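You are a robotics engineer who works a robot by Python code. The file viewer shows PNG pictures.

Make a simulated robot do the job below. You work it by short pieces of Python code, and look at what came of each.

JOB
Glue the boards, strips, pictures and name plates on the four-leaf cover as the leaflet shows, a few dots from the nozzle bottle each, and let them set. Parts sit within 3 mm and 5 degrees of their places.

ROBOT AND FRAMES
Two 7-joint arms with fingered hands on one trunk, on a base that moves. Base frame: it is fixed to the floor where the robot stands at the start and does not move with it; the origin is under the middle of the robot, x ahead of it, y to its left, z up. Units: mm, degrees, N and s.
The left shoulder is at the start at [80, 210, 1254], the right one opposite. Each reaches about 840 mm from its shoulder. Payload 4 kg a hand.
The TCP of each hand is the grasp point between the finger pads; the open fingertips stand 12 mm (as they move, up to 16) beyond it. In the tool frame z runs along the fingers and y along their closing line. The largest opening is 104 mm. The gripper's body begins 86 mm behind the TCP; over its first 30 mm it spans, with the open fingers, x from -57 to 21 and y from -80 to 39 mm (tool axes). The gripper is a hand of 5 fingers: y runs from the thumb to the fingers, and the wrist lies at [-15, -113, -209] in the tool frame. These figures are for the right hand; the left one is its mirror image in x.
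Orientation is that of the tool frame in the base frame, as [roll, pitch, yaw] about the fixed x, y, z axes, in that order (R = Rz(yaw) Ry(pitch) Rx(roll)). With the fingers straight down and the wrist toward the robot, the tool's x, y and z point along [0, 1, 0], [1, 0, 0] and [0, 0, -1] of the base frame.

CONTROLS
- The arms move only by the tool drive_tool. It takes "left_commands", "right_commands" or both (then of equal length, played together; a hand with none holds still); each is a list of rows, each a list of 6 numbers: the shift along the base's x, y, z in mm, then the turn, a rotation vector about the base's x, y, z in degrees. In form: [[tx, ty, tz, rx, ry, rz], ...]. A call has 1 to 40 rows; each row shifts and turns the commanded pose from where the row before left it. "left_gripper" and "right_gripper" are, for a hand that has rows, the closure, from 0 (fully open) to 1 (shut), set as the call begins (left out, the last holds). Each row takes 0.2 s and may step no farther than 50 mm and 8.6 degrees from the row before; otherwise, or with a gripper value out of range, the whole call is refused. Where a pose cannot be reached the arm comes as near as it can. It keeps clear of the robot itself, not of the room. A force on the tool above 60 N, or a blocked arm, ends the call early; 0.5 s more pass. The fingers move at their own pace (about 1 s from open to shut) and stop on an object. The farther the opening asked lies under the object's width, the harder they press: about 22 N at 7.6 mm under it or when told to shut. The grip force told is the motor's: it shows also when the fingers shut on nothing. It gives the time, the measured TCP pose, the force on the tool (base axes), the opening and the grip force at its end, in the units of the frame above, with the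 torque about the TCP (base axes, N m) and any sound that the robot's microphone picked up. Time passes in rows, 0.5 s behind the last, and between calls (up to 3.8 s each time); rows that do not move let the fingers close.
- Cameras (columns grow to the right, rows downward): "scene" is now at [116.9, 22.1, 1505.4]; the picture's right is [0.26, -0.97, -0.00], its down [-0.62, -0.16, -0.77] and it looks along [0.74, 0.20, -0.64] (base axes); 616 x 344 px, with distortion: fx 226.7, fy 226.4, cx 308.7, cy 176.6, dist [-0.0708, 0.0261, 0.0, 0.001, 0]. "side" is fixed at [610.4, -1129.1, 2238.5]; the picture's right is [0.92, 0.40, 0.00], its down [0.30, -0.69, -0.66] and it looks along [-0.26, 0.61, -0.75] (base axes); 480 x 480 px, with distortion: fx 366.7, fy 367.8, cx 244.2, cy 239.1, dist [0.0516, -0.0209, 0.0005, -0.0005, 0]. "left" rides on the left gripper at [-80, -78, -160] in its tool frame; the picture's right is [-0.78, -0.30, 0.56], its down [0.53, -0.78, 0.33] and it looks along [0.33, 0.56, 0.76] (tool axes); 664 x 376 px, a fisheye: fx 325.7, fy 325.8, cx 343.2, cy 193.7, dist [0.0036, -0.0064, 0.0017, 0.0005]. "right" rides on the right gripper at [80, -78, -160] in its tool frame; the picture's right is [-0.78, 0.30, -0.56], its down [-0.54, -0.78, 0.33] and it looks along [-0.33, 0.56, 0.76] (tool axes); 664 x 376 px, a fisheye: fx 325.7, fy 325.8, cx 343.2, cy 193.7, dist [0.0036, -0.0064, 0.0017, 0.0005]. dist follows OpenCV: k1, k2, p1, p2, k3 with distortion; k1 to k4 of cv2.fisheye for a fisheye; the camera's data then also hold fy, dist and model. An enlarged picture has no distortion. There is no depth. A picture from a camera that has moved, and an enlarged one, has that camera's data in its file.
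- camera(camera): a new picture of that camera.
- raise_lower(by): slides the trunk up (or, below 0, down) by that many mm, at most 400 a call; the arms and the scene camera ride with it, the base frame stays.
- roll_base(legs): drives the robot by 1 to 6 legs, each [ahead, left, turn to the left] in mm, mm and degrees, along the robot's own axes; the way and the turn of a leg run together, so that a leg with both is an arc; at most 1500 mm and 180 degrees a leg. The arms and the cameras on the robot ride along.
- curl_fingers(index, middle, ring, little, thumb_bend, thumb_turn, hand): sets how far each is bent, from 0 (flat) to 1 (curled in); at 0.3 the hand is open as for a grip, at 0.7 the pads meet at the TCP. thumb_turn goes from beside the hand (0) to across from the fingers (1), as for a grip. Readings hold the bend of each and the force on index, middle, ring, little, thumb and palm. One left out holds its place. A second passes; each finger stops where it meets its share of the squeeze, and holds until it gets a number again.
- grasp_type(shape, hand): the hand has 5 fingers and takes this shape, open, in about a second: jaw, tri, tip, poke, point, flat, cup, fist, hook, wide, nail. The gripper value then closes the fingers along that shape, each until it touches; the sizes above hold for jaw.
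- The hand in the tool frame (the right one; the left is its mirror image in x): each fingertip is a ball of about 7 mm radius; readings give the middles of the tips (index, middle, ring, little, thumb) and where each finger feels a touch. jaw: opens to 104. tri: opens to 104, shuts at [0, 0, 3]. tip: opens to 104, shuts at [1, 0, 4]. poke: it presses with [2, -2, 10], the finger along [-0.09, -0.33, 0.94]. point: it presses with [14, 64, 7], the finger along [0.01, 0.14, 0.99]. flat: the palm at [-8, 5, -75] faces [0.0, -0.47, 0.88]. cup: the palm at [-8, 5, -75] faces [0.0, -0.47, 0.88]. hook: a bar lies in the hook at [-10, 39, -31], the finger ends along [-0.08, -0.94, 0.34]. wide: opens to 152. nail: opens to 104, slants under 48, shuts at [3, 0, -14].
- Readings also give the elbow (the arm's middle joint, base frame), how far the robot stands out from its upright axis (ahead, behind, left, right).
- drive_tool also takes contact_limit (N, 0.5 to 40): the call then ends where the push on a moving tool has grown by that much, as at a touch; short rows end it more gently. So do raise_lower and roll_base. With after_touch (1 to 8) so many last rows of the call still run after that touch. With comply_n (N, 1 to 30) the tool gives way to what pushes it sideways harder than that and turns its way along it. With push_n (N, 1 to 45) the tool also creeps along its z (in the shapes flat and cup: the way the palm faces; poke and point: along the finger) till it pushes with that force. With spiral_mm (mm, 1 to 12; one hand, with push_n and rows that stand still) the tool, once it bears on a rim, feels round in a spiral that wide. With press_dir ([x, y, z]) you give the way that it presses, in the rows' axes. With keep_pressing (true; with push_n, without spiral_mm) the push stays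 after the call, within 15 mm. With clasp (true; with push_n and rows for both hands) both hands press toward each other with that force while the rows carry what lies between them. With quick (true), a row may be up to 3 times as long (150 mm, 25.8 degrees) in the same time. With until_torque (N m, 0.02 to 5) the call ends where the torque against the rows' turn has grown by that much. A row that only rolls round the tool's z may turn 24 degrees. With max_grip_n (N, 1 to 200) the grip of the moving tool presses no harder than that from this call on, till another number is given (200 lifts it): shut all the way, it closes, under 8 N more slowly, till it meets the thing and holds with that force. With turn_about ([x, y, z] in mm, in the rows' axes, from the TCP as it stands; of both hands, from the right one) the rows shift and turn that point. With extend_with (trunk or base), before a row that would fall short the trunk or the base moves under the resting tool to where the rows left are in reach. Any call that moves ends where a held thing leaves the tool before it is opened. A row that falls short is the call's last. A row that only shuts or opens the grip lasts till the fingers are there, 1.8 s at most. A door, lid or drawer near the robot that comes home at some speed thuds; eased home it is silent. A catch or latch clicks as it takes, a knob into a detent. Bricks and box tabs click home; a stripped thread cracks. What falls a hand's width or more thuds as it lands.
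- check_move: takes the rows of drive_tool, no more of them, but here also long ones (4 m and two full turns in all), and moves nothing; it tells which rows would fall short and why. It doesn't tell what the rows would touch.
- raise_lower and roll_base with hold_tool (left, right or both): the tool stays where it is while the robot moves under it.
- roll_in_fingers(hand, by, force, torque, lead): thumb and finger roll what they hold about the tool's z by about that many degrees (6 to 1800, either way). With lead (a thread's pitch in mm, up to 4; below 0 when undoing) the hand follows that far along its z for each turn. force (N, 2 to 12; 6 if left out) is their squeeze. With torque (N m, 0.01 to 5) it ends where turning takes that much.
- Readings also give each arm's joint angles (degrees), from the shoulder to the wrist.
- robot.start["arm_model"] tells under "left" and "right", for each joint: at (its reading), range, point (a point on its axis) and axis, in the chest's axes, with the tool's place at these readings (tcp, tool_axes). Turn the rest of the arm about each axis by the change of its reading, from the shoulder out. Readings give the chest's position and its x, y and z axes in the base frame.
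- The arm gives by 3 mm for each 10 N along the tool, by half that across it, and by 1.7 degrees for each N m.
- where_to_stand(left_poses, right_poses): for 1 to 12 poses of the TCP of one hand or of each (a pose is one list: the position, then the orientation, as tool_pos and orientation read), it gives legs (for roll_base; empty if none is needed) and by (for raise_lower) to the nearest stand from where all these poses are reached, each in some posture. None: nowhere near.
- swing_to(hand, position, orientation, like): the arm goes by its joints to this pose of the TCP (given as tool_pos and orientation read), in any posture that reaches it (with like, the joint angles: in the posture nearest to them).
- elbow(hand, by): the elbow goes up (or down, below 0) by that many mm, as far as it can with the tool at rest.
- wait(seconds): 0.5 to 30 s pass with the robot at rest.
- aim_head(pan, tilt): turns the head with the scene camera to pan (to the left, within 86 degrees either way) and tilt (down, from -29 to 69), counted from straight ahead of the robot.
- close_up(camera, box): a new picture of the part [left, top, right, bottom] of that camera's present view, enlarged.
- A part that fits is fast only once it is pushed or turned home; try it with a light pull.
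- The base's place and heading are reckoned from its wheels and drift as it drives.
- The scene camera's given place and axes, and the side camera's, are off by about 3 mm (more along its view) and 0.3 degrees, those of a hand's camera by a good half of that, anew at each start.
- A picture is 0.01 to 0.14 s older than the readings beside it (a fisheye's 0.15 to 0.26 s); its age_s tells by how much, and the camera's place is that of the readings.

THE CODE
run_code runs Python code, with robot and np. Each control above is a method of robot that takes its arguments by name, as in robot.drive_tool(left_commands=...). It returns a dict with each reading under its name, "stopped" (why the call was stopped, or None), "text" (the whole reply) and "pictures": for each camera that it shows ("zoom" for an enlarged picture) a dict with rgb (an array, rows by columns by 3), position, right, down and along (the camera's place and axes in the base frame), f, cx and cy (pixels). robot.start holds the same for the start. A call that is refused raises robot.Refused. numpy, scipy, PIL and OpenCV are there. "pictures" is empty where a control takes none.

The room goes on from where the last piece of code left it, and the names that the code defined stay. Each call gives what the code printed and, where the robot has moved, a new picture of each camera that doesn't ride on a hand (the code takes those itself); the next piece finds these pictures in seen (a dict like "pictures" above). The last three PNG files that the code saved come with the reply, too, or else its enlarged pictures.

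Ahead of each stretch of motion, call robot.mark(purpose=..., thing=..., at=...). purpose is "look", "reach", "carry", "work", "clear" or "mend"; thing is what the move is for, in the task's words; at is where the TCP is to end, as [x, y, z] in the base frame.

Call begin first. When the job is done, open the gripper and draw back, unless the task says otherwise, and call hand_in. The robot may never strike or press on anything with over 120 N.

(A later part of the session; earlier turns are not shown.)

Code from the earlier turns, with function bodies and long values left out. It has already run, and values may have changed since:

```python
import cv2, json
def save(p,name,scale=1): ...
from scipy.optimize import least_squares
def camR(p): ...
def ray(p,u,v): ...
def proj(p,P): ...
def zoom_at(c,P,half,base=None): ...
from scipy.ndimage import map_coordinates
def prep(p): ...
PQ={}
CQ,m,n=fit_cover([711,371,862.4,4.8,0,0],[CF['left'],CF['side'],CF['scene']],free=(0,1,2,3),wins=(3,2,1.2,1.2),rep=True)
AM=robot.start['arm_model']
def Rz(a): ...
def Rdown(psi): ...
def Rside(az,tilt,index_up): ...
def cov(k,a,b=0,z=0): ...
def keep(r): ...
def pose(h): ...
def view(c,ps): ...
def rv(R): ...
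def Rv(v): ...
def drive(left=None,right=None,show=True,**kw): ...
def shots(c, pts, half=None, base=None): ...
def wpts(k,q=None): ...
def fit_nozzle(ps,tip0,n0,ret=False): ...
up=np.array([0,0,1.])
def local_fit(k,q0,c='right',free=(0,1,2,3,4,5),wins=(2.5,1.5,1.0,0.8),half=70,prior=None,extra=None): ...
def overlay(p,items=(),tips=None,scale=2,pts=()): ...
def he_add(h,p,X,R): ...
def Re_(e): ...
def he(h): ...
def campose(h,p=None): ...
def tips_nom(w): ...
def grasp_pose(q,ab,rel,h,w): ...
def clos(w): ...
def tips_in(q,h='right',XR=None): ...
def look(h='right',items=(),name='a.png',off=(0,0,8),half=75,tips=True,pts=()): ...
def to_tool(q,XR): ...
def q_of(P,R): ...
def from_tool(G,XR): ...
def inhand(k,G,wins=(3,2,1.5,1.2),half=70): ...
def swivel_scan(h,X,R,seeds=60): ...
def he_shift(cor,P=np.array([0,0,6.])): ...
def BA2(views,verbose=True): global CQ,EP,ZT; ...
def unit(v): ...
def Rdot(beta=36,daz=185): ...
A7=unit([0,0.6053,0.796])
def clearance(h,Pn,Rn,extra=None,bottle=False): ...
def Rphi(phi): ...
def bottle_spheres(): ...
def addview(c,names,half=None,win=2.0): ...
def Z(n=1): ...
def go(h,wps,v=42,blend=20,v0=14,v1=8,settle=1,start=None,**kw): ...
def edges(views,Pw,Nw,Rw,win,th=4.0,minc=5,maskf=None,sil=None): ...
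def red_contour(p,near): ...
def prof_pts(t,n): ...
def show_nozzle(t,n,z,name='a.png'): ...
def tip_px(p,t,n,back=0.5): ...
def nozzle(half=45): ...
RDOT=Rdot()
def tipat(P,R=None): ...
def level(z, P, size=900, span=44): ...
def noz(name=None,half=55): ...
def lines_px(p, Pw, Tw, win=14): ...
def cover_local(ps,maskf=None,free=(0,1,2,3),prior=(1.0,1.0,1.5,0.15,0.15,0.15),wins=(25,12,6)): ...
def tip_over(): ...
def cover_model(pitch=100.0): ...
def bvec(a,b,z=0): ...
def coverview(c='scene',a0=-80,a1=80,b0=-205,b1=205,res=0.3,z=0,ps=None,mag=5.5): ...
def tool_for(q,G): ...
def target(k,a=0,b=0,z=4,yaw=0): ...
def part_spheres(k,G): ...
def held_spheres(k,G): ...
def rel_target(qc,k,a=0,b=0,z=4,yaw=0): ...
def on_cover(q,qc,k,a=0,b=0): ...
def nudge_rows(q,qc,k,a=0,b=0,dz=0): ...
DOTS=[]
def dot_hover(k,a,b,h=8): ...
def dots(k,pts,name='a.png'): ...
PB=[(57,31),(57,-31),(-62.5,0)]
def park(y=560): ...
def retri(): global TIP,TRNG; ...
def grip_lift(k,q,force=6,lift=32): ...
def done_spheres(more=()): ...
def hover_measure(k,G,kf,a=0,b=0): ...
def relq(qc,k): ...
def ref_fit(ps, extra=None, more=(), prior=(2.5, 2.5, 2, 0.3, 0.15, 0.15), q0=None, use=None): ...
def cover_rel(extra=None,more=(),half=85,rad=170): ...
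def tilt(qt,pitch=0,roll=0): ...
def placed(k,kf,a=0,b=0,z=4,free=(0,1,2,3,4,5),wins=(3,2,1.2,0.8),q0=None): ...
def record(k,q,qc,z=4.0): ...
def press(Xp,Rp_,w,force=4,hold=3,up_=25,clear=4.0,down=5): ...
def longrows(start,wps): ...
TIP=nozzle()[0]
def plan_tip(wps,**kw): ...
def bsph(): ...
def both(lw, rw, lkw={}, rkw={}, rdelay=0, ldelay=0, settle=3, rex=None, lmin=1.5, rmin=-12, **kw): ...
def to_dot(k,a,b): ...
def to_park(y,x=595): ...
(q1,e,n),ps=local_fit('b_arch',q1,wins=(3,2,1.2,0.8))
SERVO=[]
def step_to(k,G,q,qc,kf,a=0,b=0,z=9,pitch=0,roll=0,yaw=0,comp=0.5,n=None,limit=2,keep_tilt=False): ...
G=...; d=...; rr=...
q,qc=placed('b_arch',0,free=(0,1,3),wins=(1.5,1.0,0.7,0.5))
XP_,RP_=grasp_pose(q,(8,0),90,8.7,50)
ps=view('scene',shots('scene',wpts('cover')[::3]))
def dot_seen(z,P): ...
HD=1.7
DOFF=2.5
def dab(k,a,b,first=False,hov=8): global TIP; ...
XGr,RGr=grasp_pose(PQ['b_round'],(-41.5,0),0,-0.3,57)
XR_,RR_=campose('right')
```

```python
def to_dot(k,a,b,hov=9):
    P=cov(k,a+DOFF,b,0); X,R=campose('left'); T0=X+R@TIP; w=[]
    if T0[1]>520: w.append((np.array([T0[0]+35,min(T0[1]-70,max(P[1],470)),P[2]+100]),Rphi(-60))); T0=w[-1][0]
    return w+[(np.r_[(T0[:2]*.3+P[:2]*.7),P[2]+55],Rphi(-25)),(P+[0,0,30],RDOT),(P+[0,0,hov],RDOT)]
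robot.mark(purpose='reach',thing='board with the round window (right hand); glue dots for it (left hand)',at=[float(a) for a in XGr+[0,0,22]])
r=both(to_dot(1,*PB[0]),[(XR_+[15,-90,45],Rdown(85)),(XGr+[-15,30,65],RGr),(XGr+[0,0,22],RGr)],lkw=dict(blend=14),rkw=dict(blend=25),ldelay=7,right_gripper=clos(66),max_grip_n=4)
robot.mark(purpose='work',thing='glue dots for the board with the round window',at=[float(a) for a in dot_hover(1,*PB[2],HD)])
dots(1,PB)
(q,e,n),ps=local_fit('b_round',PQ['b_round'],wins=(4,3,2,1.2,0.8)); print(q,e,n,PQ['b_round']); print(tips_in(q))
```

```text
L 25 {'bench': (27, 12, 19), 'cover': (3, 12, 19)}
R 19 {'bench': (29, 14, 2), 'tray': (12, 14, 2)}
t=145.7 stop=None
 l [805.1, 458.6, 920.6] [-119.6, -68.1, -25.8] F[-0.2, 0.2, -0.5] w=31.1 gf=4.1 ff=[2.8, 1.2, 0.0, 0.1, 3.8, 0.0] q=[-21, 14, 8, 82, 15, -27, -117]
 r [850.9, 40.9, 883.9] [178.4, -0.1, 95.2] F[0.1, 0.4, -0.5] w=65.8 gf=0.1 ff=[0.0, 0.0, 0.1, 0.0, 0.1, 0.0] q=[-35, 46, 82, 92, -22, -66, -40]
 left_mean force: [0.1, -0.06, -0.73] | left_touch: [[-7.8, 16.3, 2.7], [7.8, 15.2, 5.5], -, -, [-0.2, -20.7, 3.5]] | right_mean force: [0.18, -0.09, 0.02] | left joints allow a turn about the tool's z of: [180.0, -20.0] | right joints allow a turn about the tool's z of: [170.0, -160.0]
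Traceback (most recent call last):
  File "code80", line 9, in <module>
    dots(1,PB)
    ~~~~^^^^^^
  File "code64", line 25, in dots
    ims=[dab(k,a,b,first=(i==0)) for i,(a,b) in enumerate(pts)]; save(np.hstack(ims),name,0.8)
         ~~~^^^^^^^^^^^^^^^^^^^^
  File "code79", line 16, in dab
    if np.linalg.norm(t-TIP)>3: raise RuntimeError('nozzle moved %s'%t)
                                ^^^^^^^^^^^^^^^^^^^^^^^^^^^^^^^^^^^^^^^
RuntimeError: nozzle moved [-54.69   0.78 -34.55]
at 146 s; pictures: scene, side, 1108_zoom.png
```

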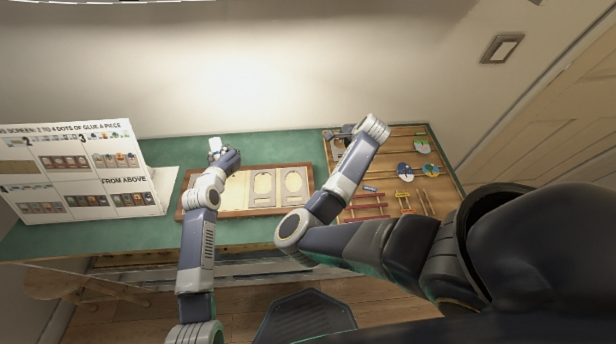

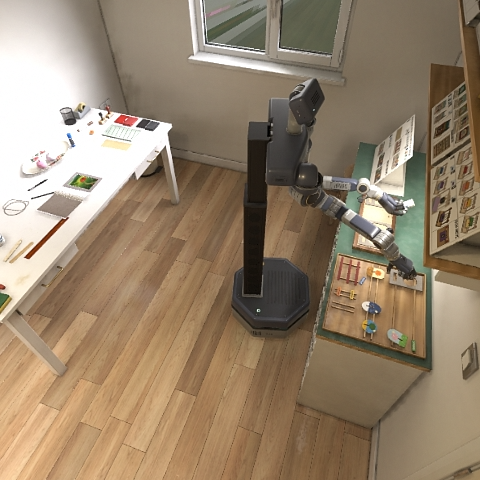

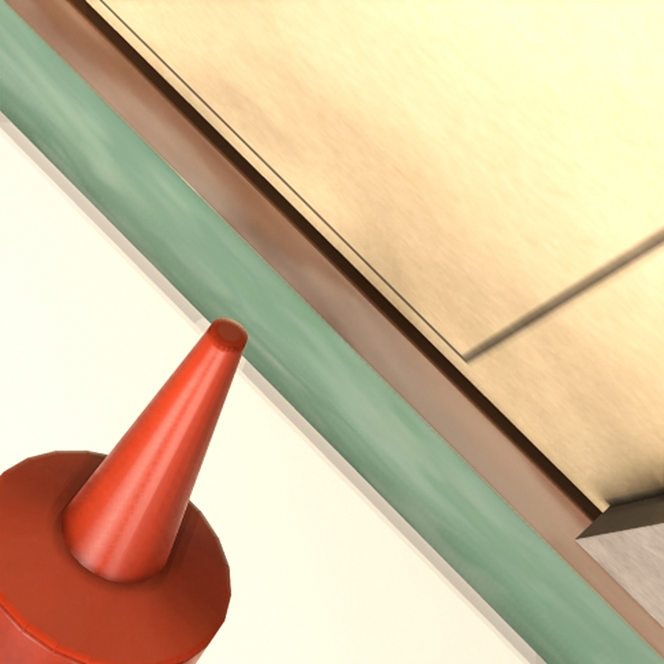

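```python
import inspect
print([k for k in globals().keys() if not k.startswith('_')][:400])
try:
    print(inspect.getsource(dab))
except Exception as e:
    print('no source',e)
print(pose('left'),pose('right'))
for c in ['scene','left','side']:
    p=robot.camera(camera=c)['pictures'][c]
    from PIL import Image
    Image.fromarray(p['rgb']).resize((p['rgb'].shape[1]*2,p['rgb'].shape[0]*2)).save(f'/tmp/cur_{c}.png')
```

```text
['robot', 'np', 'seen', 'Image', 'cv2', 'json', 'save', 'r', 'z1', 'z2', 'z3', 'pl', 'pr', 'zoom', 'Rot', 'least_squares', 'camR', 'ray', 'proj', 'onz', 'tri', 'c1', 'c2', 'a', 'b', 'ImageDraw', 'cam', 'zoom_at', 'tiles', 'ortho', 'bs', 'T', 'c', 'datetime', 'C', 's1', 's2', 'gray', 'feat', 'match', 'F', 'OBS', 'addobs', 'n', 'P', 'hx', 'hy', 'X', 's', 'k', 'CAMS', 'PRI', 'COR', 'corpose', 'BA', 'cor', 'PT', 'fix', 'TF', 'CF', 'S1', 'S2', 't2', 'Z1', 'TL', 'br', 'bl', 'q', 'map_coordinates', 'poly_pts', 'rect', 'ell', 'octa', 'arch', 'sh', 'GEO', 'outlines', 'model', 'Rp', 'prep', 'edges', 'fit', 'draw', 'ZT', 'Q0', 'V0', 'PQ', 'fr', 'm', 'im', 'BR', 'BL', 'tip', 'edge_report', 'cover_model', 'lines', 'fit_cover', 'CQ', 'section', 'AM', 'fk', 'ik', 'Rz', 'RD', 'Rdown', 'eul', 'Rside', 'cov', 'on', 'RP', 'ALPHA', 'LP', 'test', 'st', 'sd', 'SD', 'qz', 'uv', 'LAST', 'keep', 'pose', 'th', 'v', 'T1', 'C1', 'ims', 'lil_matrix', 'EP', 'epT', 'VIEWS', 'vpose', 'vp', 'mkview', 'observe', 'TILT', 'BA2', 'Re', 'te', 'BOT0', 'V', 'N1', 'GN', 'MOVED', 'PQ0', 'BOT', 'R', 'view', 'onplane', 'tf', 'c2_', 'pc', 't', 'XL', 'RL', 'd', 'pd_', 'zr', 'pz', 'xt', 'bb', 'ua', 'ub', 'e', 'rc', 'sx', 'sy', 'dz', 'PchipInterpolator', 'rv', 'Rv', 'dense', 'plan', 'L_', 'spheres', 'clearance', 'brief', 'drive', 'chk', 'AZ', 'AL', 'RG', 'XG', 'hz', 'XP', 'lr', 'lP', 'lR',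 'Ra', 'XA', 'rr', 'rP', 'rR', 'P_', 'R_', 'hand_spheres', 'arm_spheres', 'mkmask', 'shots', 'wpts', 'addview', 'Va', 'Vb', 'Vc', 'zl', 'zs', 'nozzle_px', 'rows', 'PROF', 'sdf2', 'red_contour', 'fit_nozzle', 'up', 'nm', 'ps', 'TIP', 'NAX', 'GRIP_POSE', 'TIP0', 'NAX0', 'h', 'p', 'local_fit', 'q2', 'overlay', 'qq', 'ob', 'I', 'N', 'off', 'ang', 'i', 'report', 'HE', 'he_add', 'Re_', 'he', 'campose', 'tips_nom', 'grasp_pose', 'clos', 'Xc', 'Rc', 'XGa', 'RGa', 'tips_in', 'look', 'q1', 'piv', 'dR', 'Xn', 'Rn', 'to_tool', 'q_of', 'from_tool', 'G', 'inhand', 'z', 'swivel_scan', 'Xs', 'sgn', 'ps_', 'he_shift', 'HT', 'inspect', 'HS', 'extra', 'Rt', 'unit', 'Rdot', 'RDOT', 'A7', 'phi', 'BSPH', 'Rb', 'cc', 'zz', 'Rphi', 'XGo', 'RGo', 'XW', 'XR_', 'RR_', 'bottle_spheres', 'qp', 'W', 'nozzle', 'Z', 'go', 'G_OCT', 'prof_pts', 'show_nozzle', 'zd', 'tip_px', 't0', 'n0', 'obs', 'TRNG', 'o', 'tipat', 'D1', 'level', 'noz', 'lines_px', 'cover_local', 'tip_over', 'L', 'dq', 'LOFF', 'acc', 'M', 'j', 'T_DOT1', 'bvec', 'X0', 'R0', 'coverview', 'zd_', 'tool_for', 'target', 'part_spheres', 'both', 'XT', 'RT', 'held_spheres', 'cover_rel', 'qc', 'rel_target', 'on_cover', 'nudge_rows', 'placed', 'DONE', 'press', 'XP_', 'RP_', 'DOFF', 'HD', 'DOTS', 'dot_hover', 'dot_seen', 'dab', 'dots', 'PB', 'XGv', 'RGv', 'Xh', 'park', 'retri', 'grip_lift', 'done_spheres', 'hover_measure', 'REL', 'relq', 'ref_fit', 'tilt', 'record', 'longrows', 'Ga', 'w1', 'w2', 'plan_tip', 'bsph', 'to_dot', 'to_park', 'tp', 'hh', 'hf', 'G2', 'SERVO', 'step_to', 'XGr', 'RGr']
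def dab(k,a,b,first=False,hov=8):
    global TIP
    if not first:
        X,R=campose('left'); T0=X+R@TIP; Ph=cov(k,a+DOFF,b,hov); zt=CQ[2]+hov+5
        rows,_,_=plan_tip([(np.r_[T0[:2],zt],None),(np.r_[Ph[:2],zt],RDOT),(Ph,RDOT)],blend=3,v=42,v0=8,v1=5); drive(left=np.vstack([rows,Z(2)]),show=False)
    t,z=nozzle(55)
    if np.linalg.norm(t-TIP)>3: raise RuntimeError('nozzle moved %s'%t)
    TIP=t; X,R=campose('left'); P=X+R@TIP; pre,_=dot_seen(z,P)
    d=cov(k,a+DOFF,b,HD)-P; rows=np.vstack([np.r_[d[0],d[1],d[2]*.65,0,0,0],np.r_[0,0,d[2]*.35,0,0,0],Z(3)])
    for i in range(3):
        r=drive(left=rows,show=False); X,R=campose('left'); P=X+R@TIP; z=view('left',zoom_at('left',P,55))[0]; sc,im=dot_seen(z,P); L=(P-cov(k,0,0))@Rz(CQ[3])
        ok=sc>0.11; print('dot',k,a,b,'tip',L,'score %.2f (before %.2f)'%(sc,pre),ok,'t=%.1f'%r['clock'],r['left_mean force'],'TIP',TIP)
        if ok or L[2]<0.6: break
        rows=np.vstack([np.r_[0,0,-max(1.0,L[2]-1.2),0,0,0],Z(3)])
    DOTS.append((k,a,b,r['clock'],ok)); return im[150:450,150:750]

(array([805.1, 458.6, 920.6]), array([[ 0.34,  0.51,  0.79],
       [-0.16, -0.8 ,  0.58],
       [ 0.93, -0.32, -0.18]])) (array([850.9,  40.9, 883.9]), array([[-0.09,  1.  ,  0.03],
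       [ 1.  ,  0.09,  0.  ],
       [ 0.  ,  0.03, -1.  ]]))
at 146 s; pictures: cur_scene.png, cur_left.png, cur_side.png
```

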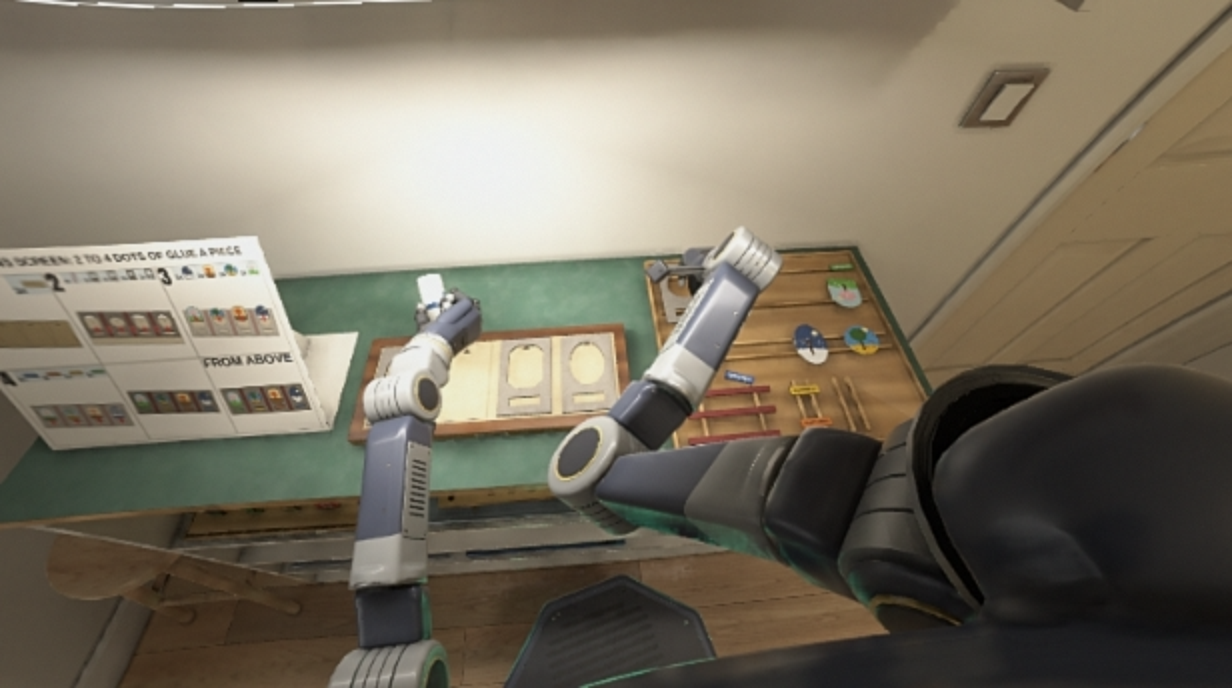

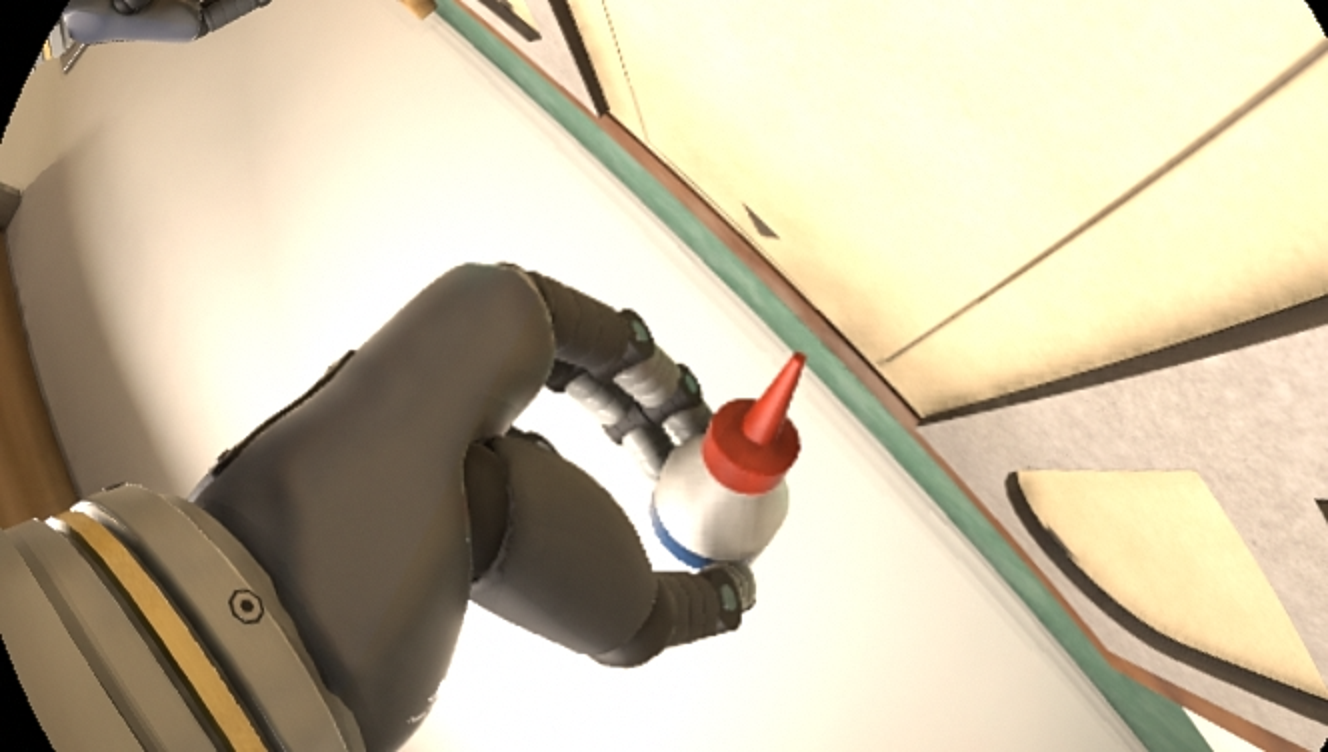

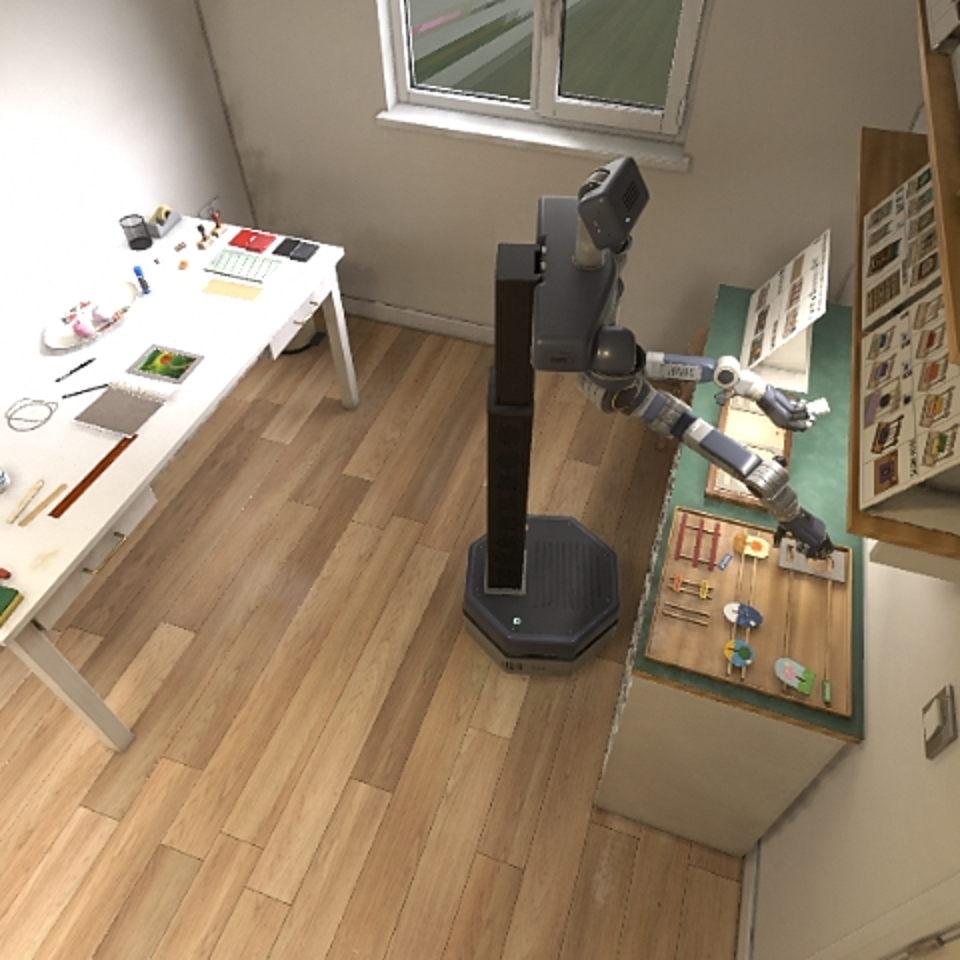

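```python
X,R=campose('left')
t1=np.array([-52,0.5,-44.]); n1=unit([-0.77,0,-0.64])
zl=view('left',zoom_at('left',X+R@(t1-25*n1),70))[0]
t,n,e=fit_nozzle([zl],X+R@t1,R@n1); tt=(t-X)@R; nn=n@R; print(tt,nn,e,'tilt',np.degrees(np.arccos(-n[2])),'tip over cover',(t-cov(1,0,0))@Rz(CQ[3]))
show_nozzle(tt,nn,zl,'a.png')
zs=view('scene',zoom_at('scene',X,30))[0]; zd=view('side',zoom_at('side',X,30))[0]
def axis_pts(t,n): return [t-n*s for s in (0,40,60,80,100,117)]
save(overlay(zs,tips='left',scale=1.2,pts=axis_pts(t,n)),'b.png'); save(overlay(zd,tips='left',scale=1.2,pts=axis_pts(t,n)),'c.png')
```

```text
[-48.15 -10.01 -47.88] [-0.55 -0.18 -0.82] 1.06 tilt 72.65977913522165 tip over cover [45.85 26.83 25.08]
at 146 s; pictures: a.png, b.png, c.png
```

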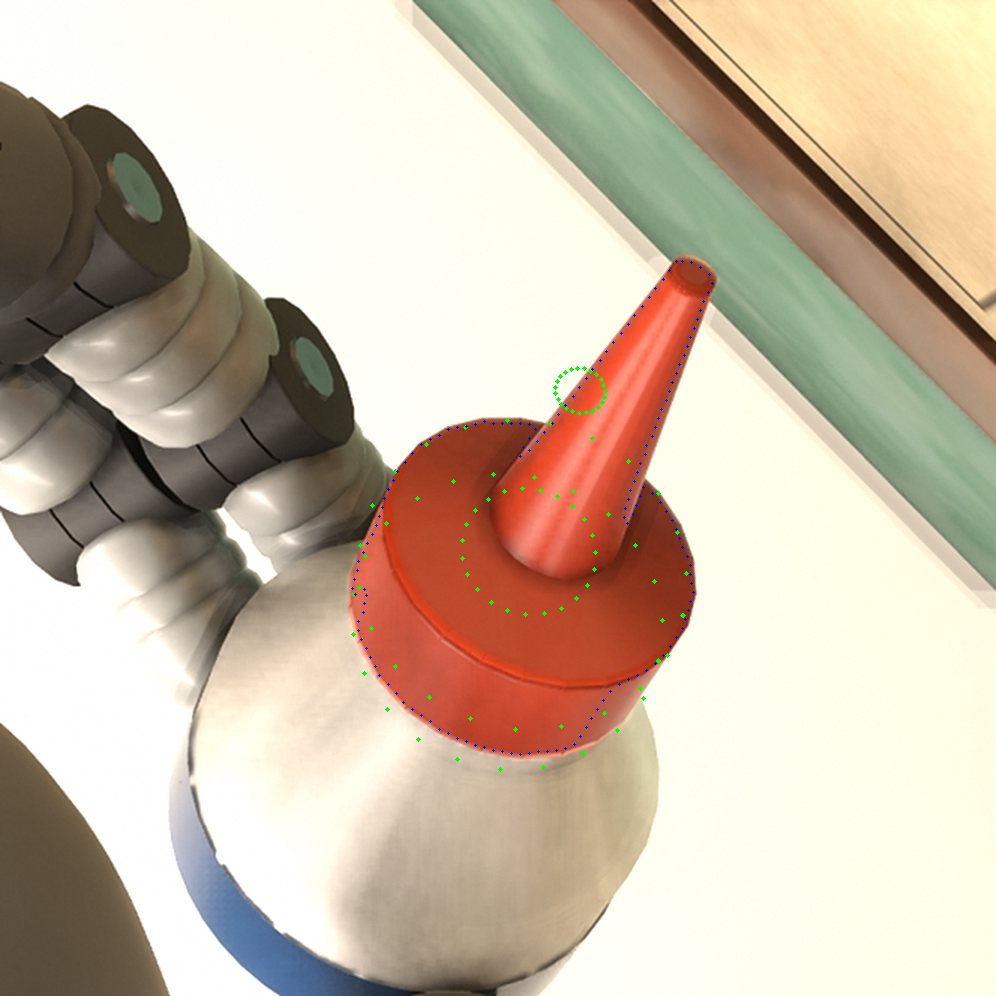

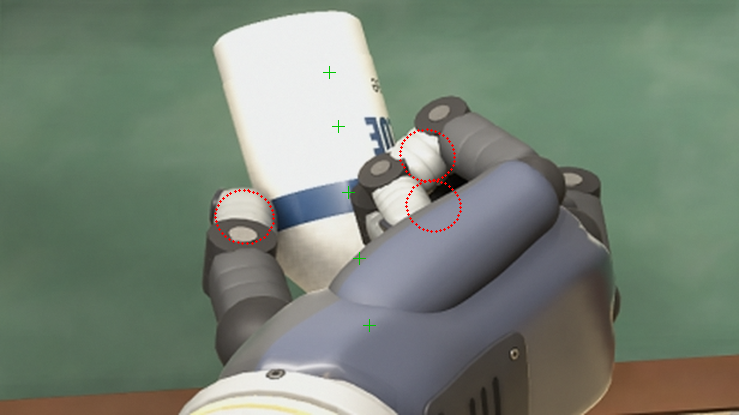

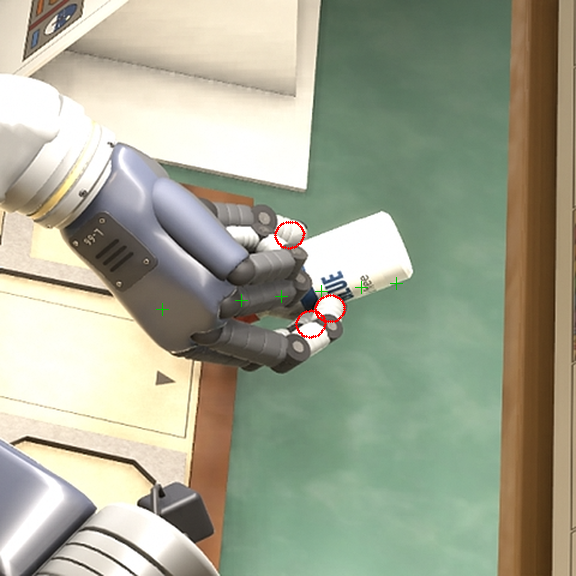

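```python
X,R=campose('left'); t1=np.array([-52,0.5,-44.]); n1=unit([-0.77,0,-0.64])
def tipray():
    X,R=campose('left'); z=view('left',zoom_at('left',X+R@t1,45))[0]; o,d=ray(z,*tip_px(z,X+R@t1,R@n1)); return (o+d*139-X)@R
a=tipray(); r=keep(robot.wait(seconds=2)); b=tipray(); print(a,b,b-a,r['clock'],r['left_grip_width'],r['left_finger forces'],r['left_mean force'],r['left_torque'])
print(r['text'][:3000])
```

```text
[-55.79  -3.9  -42.38] [-55.79  -3.9  -42.39] [ 0.  0. -0.] 147.7 31.1 [2.7, 1.4, 0.0, 0.0, 3.8, 0.0] [-0.04, -0.09, -0.85] [-0.03, 0.02, 0.0]
clock: 147.7
left_tool_pos: [805.1, 458.7, 920.6]
left_orientation: [-119.6, -68.1, -25.8]
left_wrist_force: [0.0, -0.5, -1.0]
left_mean force: [-0.04, -0.09, -0.85]
left_torque: [-0.03, 0.02, 0.0]
left_grip_width: 31.1
left_finger_force: 3.8
left_shape: tri
left_bend: [0.59, 0.6, 1.0, 1.0, 0.56, 1.0]
left_finger forces: [2.7, 1.4, 0.0, 0.0, 3.8, 0.0]
left_fingertips: [[-8.0, 22.2, 3.5], [8.0, 21.5, 4.0], [24.8, -6.4, -61.9], [35.5, -7.2, -67.8], [-0.2, -27.7, 2.9]]
left_touch: [[-8.0, 16.8, 3.1], [6.6, 14.9, 6.1], -, -, [0.5, -20.9, 3.5]]
left_joint angles: [-21.0, 14.4, 8.5, 82.0, 14.8, -27.4, -117.0]
left_elbow: [288.6, 383.6, 958.2]
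right_tool_pos: [850.9, 40.9, 883.9]
right_orientation: [178.4, -0.1, 95.2]
right_wrist_force: [-0.7, 0.1, 0.0]
right_mean force: [-0.04, 0.13, 0.14]
right_torque: [0.0, 0.01, 0.0]
right_grip_width: 65.8
right_finger_force: 0.0
right_shape: tri
right_bend: [0.45, 0.45, 0.95, 0.96, 0.44, 0.99]
right_finger forces: [0.0, 0.0, 0.1, 0.0, 0.0, 0.0]
right_fingertips: [[9.1, 39.4, 4.3], [-9.2, 39.7, 4.0], [-24.6, -7.3, -56.3], [-35.0, -7.8, -62.0], [-0.1, -40.2, 2.5]]
right_joint angles: [-35.0, 45.7, 82.3, 91.8, -21.6, -65.8, -39.8]
right_elbow: [484.6, 181.6, 1043.8]
trunk travel left (down, up): [-628.0, 212.0]
robot x, y, heading: [235.7, 166.4, 20.0]
stands out: [661.0, 270.0, 293.0, 392.0]
chest position: [234.2, 164.8, 1252.8]
chest axes: [[0.9404, 0.3401, -0.0026], [-0.3401, 0.9404, 0.0002], [0.0025, 0.0007, 1.0]]
head pan, tilt: [-20.0, 56.1]
at 148 s; pictures: scene, side, 1124_zoom.png, 1128_zoom.png
```

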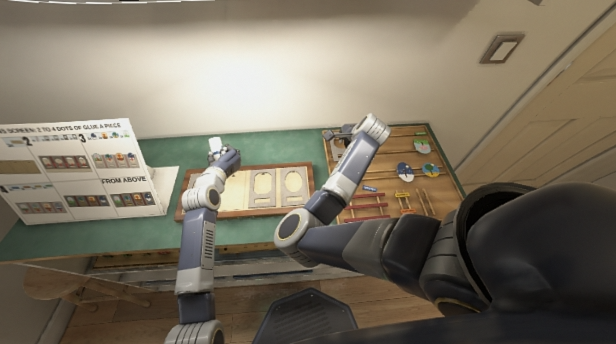

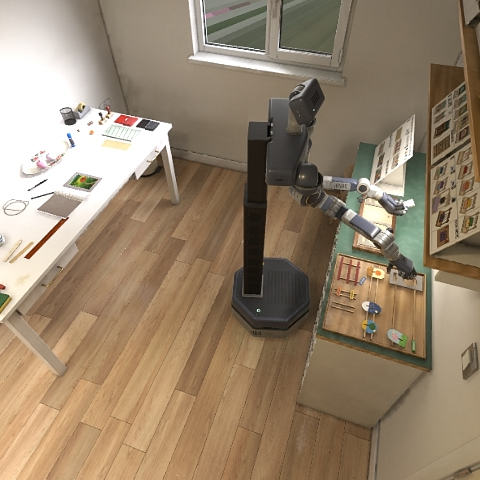

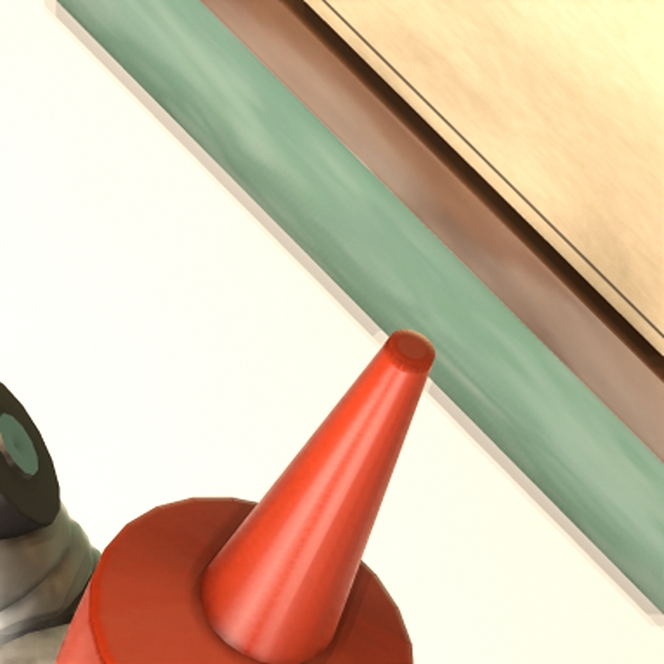

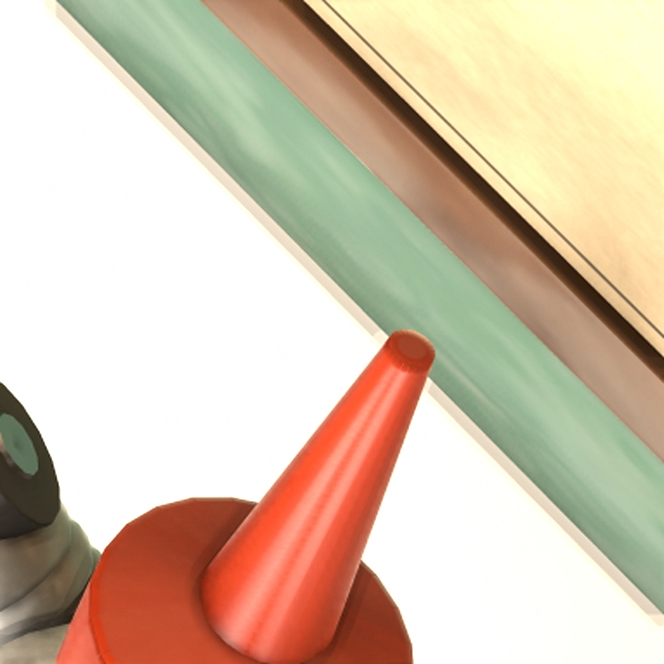

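```python
X,R=campose('left')
zl=view('left',zoom_at('left',X+R@(t1-25*n1),70))[0]; zs=view('scene',zoom_at('scene',X+R@[15,0,15],26))[0]; zd=view('side',zoom_at('side',X+R@[15,0,15],20))[0]
def ringpts(t,n,r,h,m=48):
    e1=unit(np.cross(n,[.3,.5,.8]));e2=np.cross(n,e1); a=np.linspace(0,2*np.pi,m,endpoint=False)[:,None]; return t-h*n+r*(e1*np.cos(a)+e2*np.sin(a))
def white_contour(p,t,n,hmin=82):
    im=cv2.GaussianBlur(p['rgb'].astype(np.float32),(0,0),0.7); m=(im.min(2)>175).astype(np.uint8); m=cv2.morphologyEx(m,cv2.MORPH_OPEN,np.ones((3,3),np.uint8))
    cs,_=cv2.findContours(m,cv2.RETR_EXTERNAL,cv2.CHAIN_APPROX_NONE); uv=proj(p,t-105*n)[0]; c=max(cs,key=lambda c:cv2.pointPolygonTest(c,(float(uv[0]),float(uv[1])),True))[:,0,:].astype(float)
    a=proj(p,t-hmin*n)[0]; d=unit(uv-a); c=c[((c-a)@d>0)&(np.linalg.norm(c-uv,axis=1)<36*p['f']/np.linalg.norm(p['position']-t))]; return c
o,d=ray(zl,*tip_px(zl,X+R@t1,R@n1)); t=o+d*145; n=unit(t-(X+R@[0,-2.6,3.5]))
C_=[(zs,white_contour(zs,t,n,97)),(zd,white_contour(zd,t,n,100))]
def sil_res(p,c,t,n,rb=18.2,L=117.7):
    c=c[::3]; D=np.c_[(c[:,0]-p['cx'])/p['f'],(c[:,1]-p['cy'])/p['f'],np.ones(len(c))]@camR(p).T; D/=np.linalg.norm(D,axis=1)[:,None]; O=p['position']
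    t0=(t-100*n-O)@D.T; S=O+(t0[:,None]+np.arange(-40,40,0.2))[...,None]*D[:,None]-t; h=-(S@n); r=np.sqrt(np.maximum((S*S).sum(-1)-h*h,0)); a=r-rb;b=h-L
    return (np.minimum(np.maximum(a,b),0)+np.hypot(np.maximum(a,0),np.maximum(b,0))).min(1)
e1=unit(np.cross(n,up));e2=np.cross(n,e1); n_=n.copy()
def un(v): return o+d*v[0],unit(n_+e1*v[1]/100+e2*v[2]/100)
def res(v):
    t,n=un(v); g=X+R@[0,-2.6,3.5]-t; return np.r_[np.concatenate([sil_res(p,c,t,n,v[3])/np.sqrt(len(c)/3)*4 for p,c in C_]),np.cross(g,n)]
s=least_squares(res,[145,0,0,18.2],loss='soft_l1',diff_step=1e-4,x_scale=1,jac=lambda v:np.stack([(res(v+.05*e)-res(v-.05*e))/.1 for e in np.eye(4)],1)); t,n=un(s.x); print(s.x,s.cost,'tip',(t-X)@R,'axis',n@R,'theta',np.degrees(np.arctan2(-(n@R)[2],-(n@R)[0])),'d',(t-X-R@[0,-2.6,3.5])@n,'over cover',(t-cov(1,0,0))@Rz(CQ[3]))
def showb(z,t,n,sc=1.2,rb=18.2):
    im=overlay(z,scale=sc)
    for r_,h_ in((1.5,0),(4.7,28),(11.66,28),(11.66,40.6),(rb,57),(rb,117.7)):
        for uv in (proj(z,ringpts(t,n,r_,h_))+.5)*sc-.5: cv2.circle(im,(int(uv[0]),int(uv[1])),1,(255,0,255),-1)
    return im
save(showb(zl,t,n,1.4,s.x[3]),'a.png'); save(showb(zs,t,n,1.2,s.x[3]),'b.png'); save(showb(zd,t,n,1.2,s.x[3]),'c.png'); TIPN=(t-X)@R; NAXN=n@R
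```

```text
[146.79  -0.89  -1.04  17.35] 11.43426975865975 tip [-54.44   0.19 -35.9 ] axis [-0.79  0.03 -0.61] theta 37.499417021194546 d 67.22695839060864 over cover [58.29 25.7  13.63]
at 148 s; pictures: a.png, b.png, c.png
```

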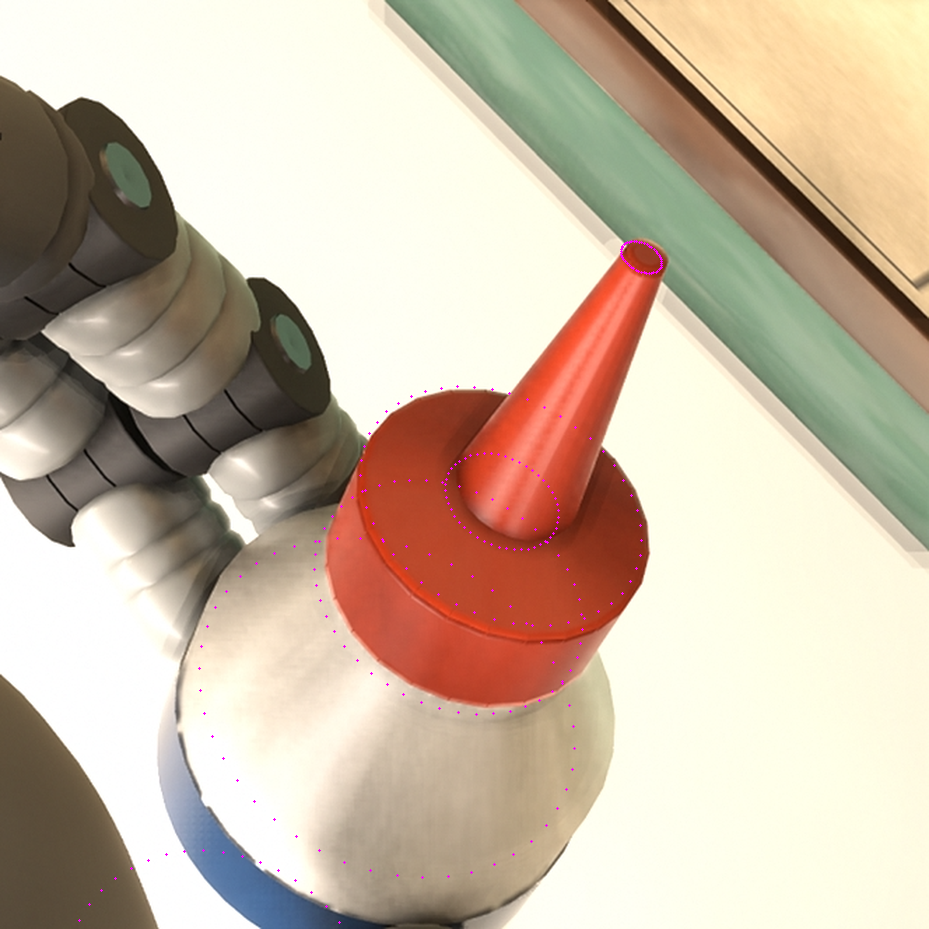

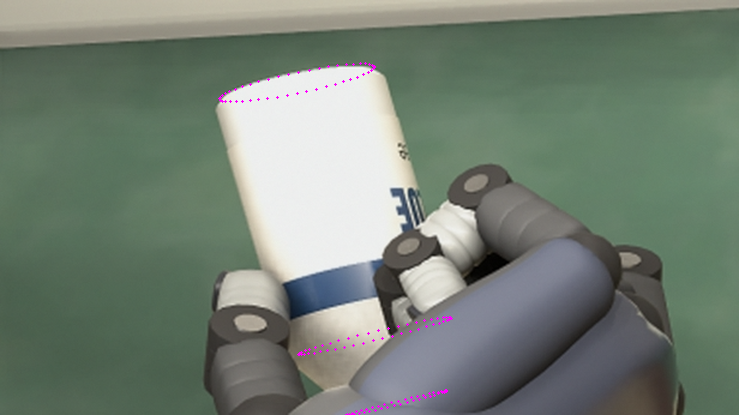

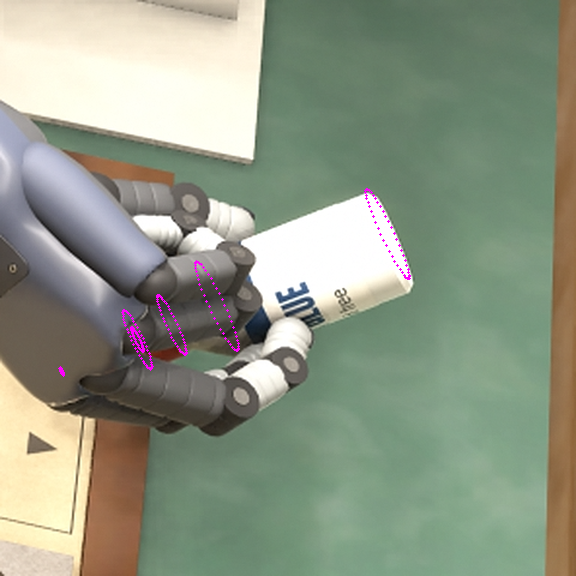

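```python
def snap(p,pts,sc,ctr,w=7):
    f=prep(p); out=[]
    for u,v in pts:
        a=(np.array([u,v])+.5)/sc-.5; d_=unit(a-((np.array(ctr)+.5)/sc-.5)); s=np.arange(-w/sc,w/sc,.25); P=a+s[:,None]*d_
        vv=np.stack([map_coordinates(f[...,c],[P[:,1],P[:,0]],order=1,mode='nearest') for c in range(3)],1); g=np.linalg.norm(vv[4:]-vv[:-4],axis=1); out.append(P[2+g.argmax()])
    return np.array(out)
ct=snap(zl,[(452,389),(400,403),(368,437),(358,480),(385,555),(440,610),(510,638),(580,637),(630,605),(649,550),(630,485)],1.4,(503,515))
cb=snap(zl,[(326,560),(350,630),(410,682),(480,705),(550,692)],1.4,(465,590))
sh_=snap(zl,[(178,700),(203,798),(270,875),(350,915),(530,888),(600,790),(614,720)],1.4,(395,715))
def circ_res(p,uv,t,n,r,h):
    D=np.c_[(uv[:,0]-p['cx'])/p['f'],(uv[:,1]-p['cy'])/p['f'],np.ones(len(uv))]@camR(p).T; c=t-h*n; O=p['position']; P=O+D*(((c-O)@n)/(D@n))[:,None]; return np.linalg.norm(P-c,axis=1)-r
def res(v):
    t,n=un(v); g=X+R@[0,-2.6,3.5]-t
    return np.r_[np.concatenate([sil_res(p,c,t,n,v[3]-.7)/np.sqrt(len(c)/3)*3 for p,c in C_]),np.cross(g,n)*.7,circ_res(zl,ct,t,n,v[4],v[5])*4,circ_res(zl,cb,t,n,v[4],v[6])*4,circ_res(zl,sh_,t,n,v[3],v[7])*3]
s=least_squares(res,[145,0,0,19,12,28,40,63],loss='soft_l1',jac=lambda v:np.stack([(res(v+.05*e)-res(v-.05*e))/.1 for e in np.eye(8)],1)); t,n=un(s.x); print(s.x,s.cost,'tip',(t-X)@R,'axis',n@R,'theta',np.degrees(np.arctan2(-(n@R)[2],-(n@R)[0])),'d',(t-X-R@[0,-2.6,3.5])@n,'over cover',(t-cov(1,0,0))@Rz(CQ[3]))
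print(s.fun[-26:].round(1))
BM=dict(rb=s.x[3],rc=s.x[4],h1=s.x[5],h2=s.x[6],h3=s.x[7])
def showb(z,t,n,sc=1.2):
    im=overlay(z,scale=sc)
    for r_,h_ in((1.5,0),(5,BM['h1']),(BM['rc'],BM['h1']),(BM['rc'],BM['h2']),(BM['rb'],BM['h3']),(BM['rb'],117.7)):
        for uv in (proj(z,ringpts(t,n,r_,h_))+.5)*sc-.5: cv2.circle(im,(int(uv[0]),int(uv[1])),1,(255,0,255),-1)
    return im
save(showb(zl,t,n,1.4),'a.png'); save(showb(zs,t,n,1.2),'b.png'); save(showb(zd,t,n,1.2),'c.png'); TIPN=(t-X)@R; NAXN=n@R
```

```text
[145.86  -1.6   -3.38  19.48  12.13  29.23  38.65  61.17] 29.934453678575636 tip [-54.6   -0.3  -36.67] axis [-0.78  0.03 -0.63] theta 38.893089086842956 d 67.75150405880508 over cover [57.37 25.74 13.79]
[ 1.  -1.8 -0.4  0.5 -0.3 -0.6  1.  -0.6  0.9 -0.1  0.6 -0.5 -0.1  0.6 -1.1 -0.3  0.8  0.3 -1.2  0.4  1.1  0.5  0.4 -0.7  2.3  8.2]
at 148 s; pictures: a.png, b.png, c.png
```

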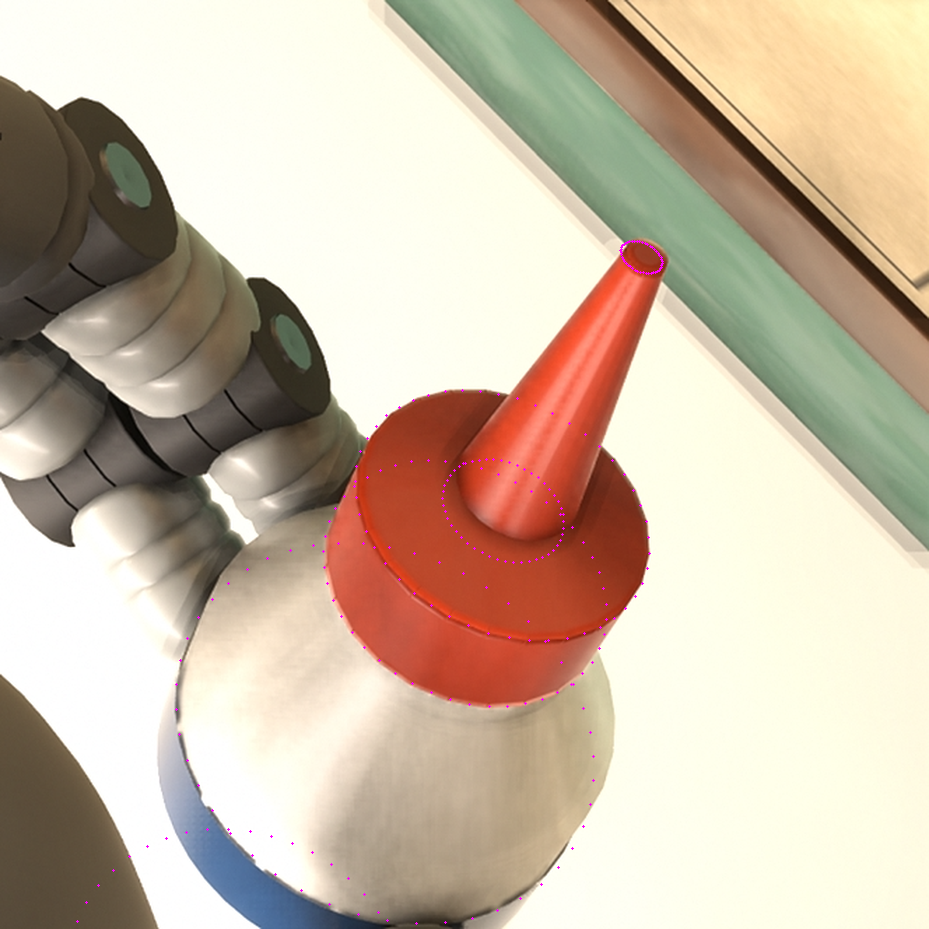

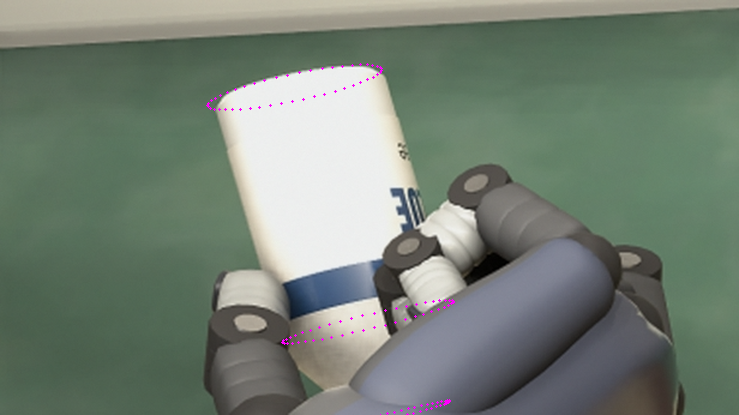

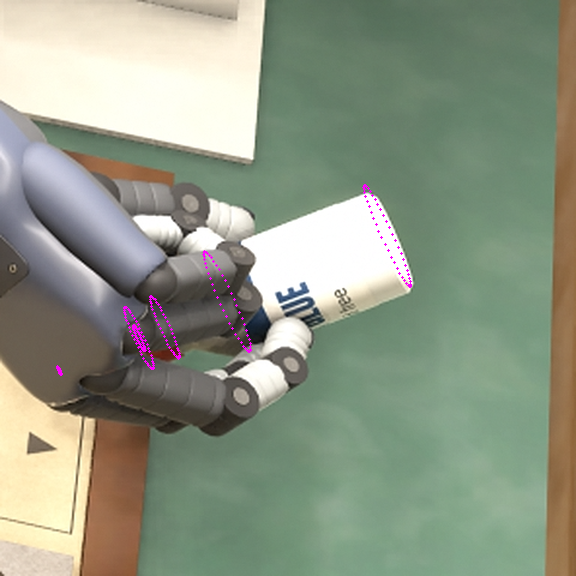

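```python
TIP=TIPN.copy(); NAX=unit(NAXN); TRNG=145.9
def bsph(): return np.array([np.r_[TIP-unit(NAX)*s,r_] for s,r_ in((0,1.5),(15,3.5),(36,13),(62,19.5),(80,19.5),(100,19.5))])
for ph in (-85,-130,-150,-170,-180):
    Rr=Rphi(ph); print(ph,'nozzle',Rr@NAX,'z az',np.degrees(np.arctan2(Rr[1,2],Rr[0,2])),'forearm',Rr@A7)
def Rupright(az,n):
    R0=Rside(az,20,True); a=R0@unit(n); ax=np.cross(a,up); return Rv(unit(ax)*np.degrees(np.arcsin(np.linalg.norm(ax))))@R0
for az in (-40,-25,-10,5):
    for a_ in (-45,40):
        Ru=Rupright(az,NAX); P=cov(1,a_,0,117.7); o1=swivel_scan('left',P-Ru@TIP,Ru,25); Rg=Rside(az,20,True); o2=swivel_scan('left',cov(1,a_,0,41),Rg,25)
        print(az,a_,[(round(m),q.round()) for m,q in o1[:1]],[(round(m),q.round()) for m,q in o2[:1]])
print(AM['left']['range'])
```

```text
-85 nozzle [-0.4  -0.85  0.35] z az 14.07636682184924 forearm [ 0.94 -0.01 -0.34]
-130 nozzle [-0.21 -0.46  0.87] z az -29.463879130571154 forearm [ 0.94 -0.01 -0.34]
-150 nozzle [-0.16 -0.17  0.97] z az -38.093807178449744 forearm [ 0.94 -0.01 -0.34]
-170 nozzle [-0.16  0.13  0.98] z az -40.869493181671274 forearm [ 0.94 -0.01 -0.34]
-180 nozzle [-0.17  0.28  0.95] z az -40.68903351095621 forearm [ 0.94 -0.01 -0.34]
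-40 -45 [(37, array([-12., -11.,   5., 110.,  13., -39.,  50.]))] [(48, array([-26., -16.,  18.,  99.,  57., -17.,  23.]))]
-40 40 [(52, array([ 24.,   7., -36.,  95.,   8., -40.,  58.]))] [(61, array([-22.,   1.,  17.,  86.,  50., -21.,  25.]))]
-25 -45 [(36, array([ 56., -28., -54., 111., -11., -33.,  50.]))] [(44, array([ 26., -22., -29., 101.,  10.,  -9.,  56.]))]
-25 40 [(30, array([-77.,  61., 115.,  96.,   8., -31., -15.]))] [(54, array([-22.,  -1.,   5.,  88., -39., -17., 118.]))]
-10 -45 [(38, array([ 46., -23., -62., 108., 126.,  43., -78.]))] [(48, array([-10., -15., -19.,  99., 104.,  38., -24.]))]
-10 40 [(26, array([-81.,  67., 118.,  93.,  -7.,  -9.,   2.]))] [(51, array([  5.,   2., -35.,  86., 113.,  41., -27.]))]
5 -45 [(34, array([ 15.,   1., -58., 100., 123.,  81., -45.]))] [(53, array([ 10.,  -9., -48.,  92., 100.,  62., -17.]))]
5 40 [(28, array([-79.,  24.,  59.,  85., 109.,  59., -56.]))] [(45, array([  5.,  14., -53.,  78., 116.,  70., -14.]))]
[[-107.0, 107.0], [-66.0, 124.0], [-147.0, 147.0], [2.0, 147.0], [-164.0, 164.0], [-115.0, 115.0], [-172.0, 172.0]]
at 148 s; pictures: none, as the robot has not moved
```

```python
X,R=campose('left'); robot.mark(purpose='mend',thing='nozzle bottle',at=[float(v) for v in X])
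r=drive(left=Z(3),left_gripper=1.0,max_grip_n=7)
t,z=nozzle(60); print(t,TIP); X,R=campose('left'); z=view('left',zoom_at('left',X+R@TIP-[10,0,8],110))[0]; save(level(z,X+R@t-[0,0,6],span=80),'a.png')
```

```text
t=148.4 stop=None
 l [805.1, 458.6, 920.6] [-119.6, -68.1, -25.8] F[-0.5, 0.2, -1.0] w=30.3 gf=7.1 ff=[4.0, 2.7, 0.0, 0.0, 7.0, 0.1] q=[-21, 14, 8, 82, 15, -27, -117]
 r [850.9, 40.9, 883.9] [178.4, -0.1, 95.2] F[0.6, 0.6, -1.2] w=65.8 gf=0.1 ff=[0.1, 0.0, 0.0, 0.0, 0.0, 0.0] q=[-35, 46, 82, 92, -22, -66, -40]
 left_mean force: [-0.16, -0.13, -0.91] | left_touch: [[-8.4, 15.4, 4.5], [6.5, 14.9, 4.6], -, -, [-1.1, -21.1, 4.4]] | right_mean force: [0.08, -0.17, -0.04] | left joints allow a turn about the tool's z of: [180.0, -20.0]
[-56.06  -0.57 -36.16] [-54.6   -0.3  -36.67]
at 148 s; pictures: scene, side, a.png
```

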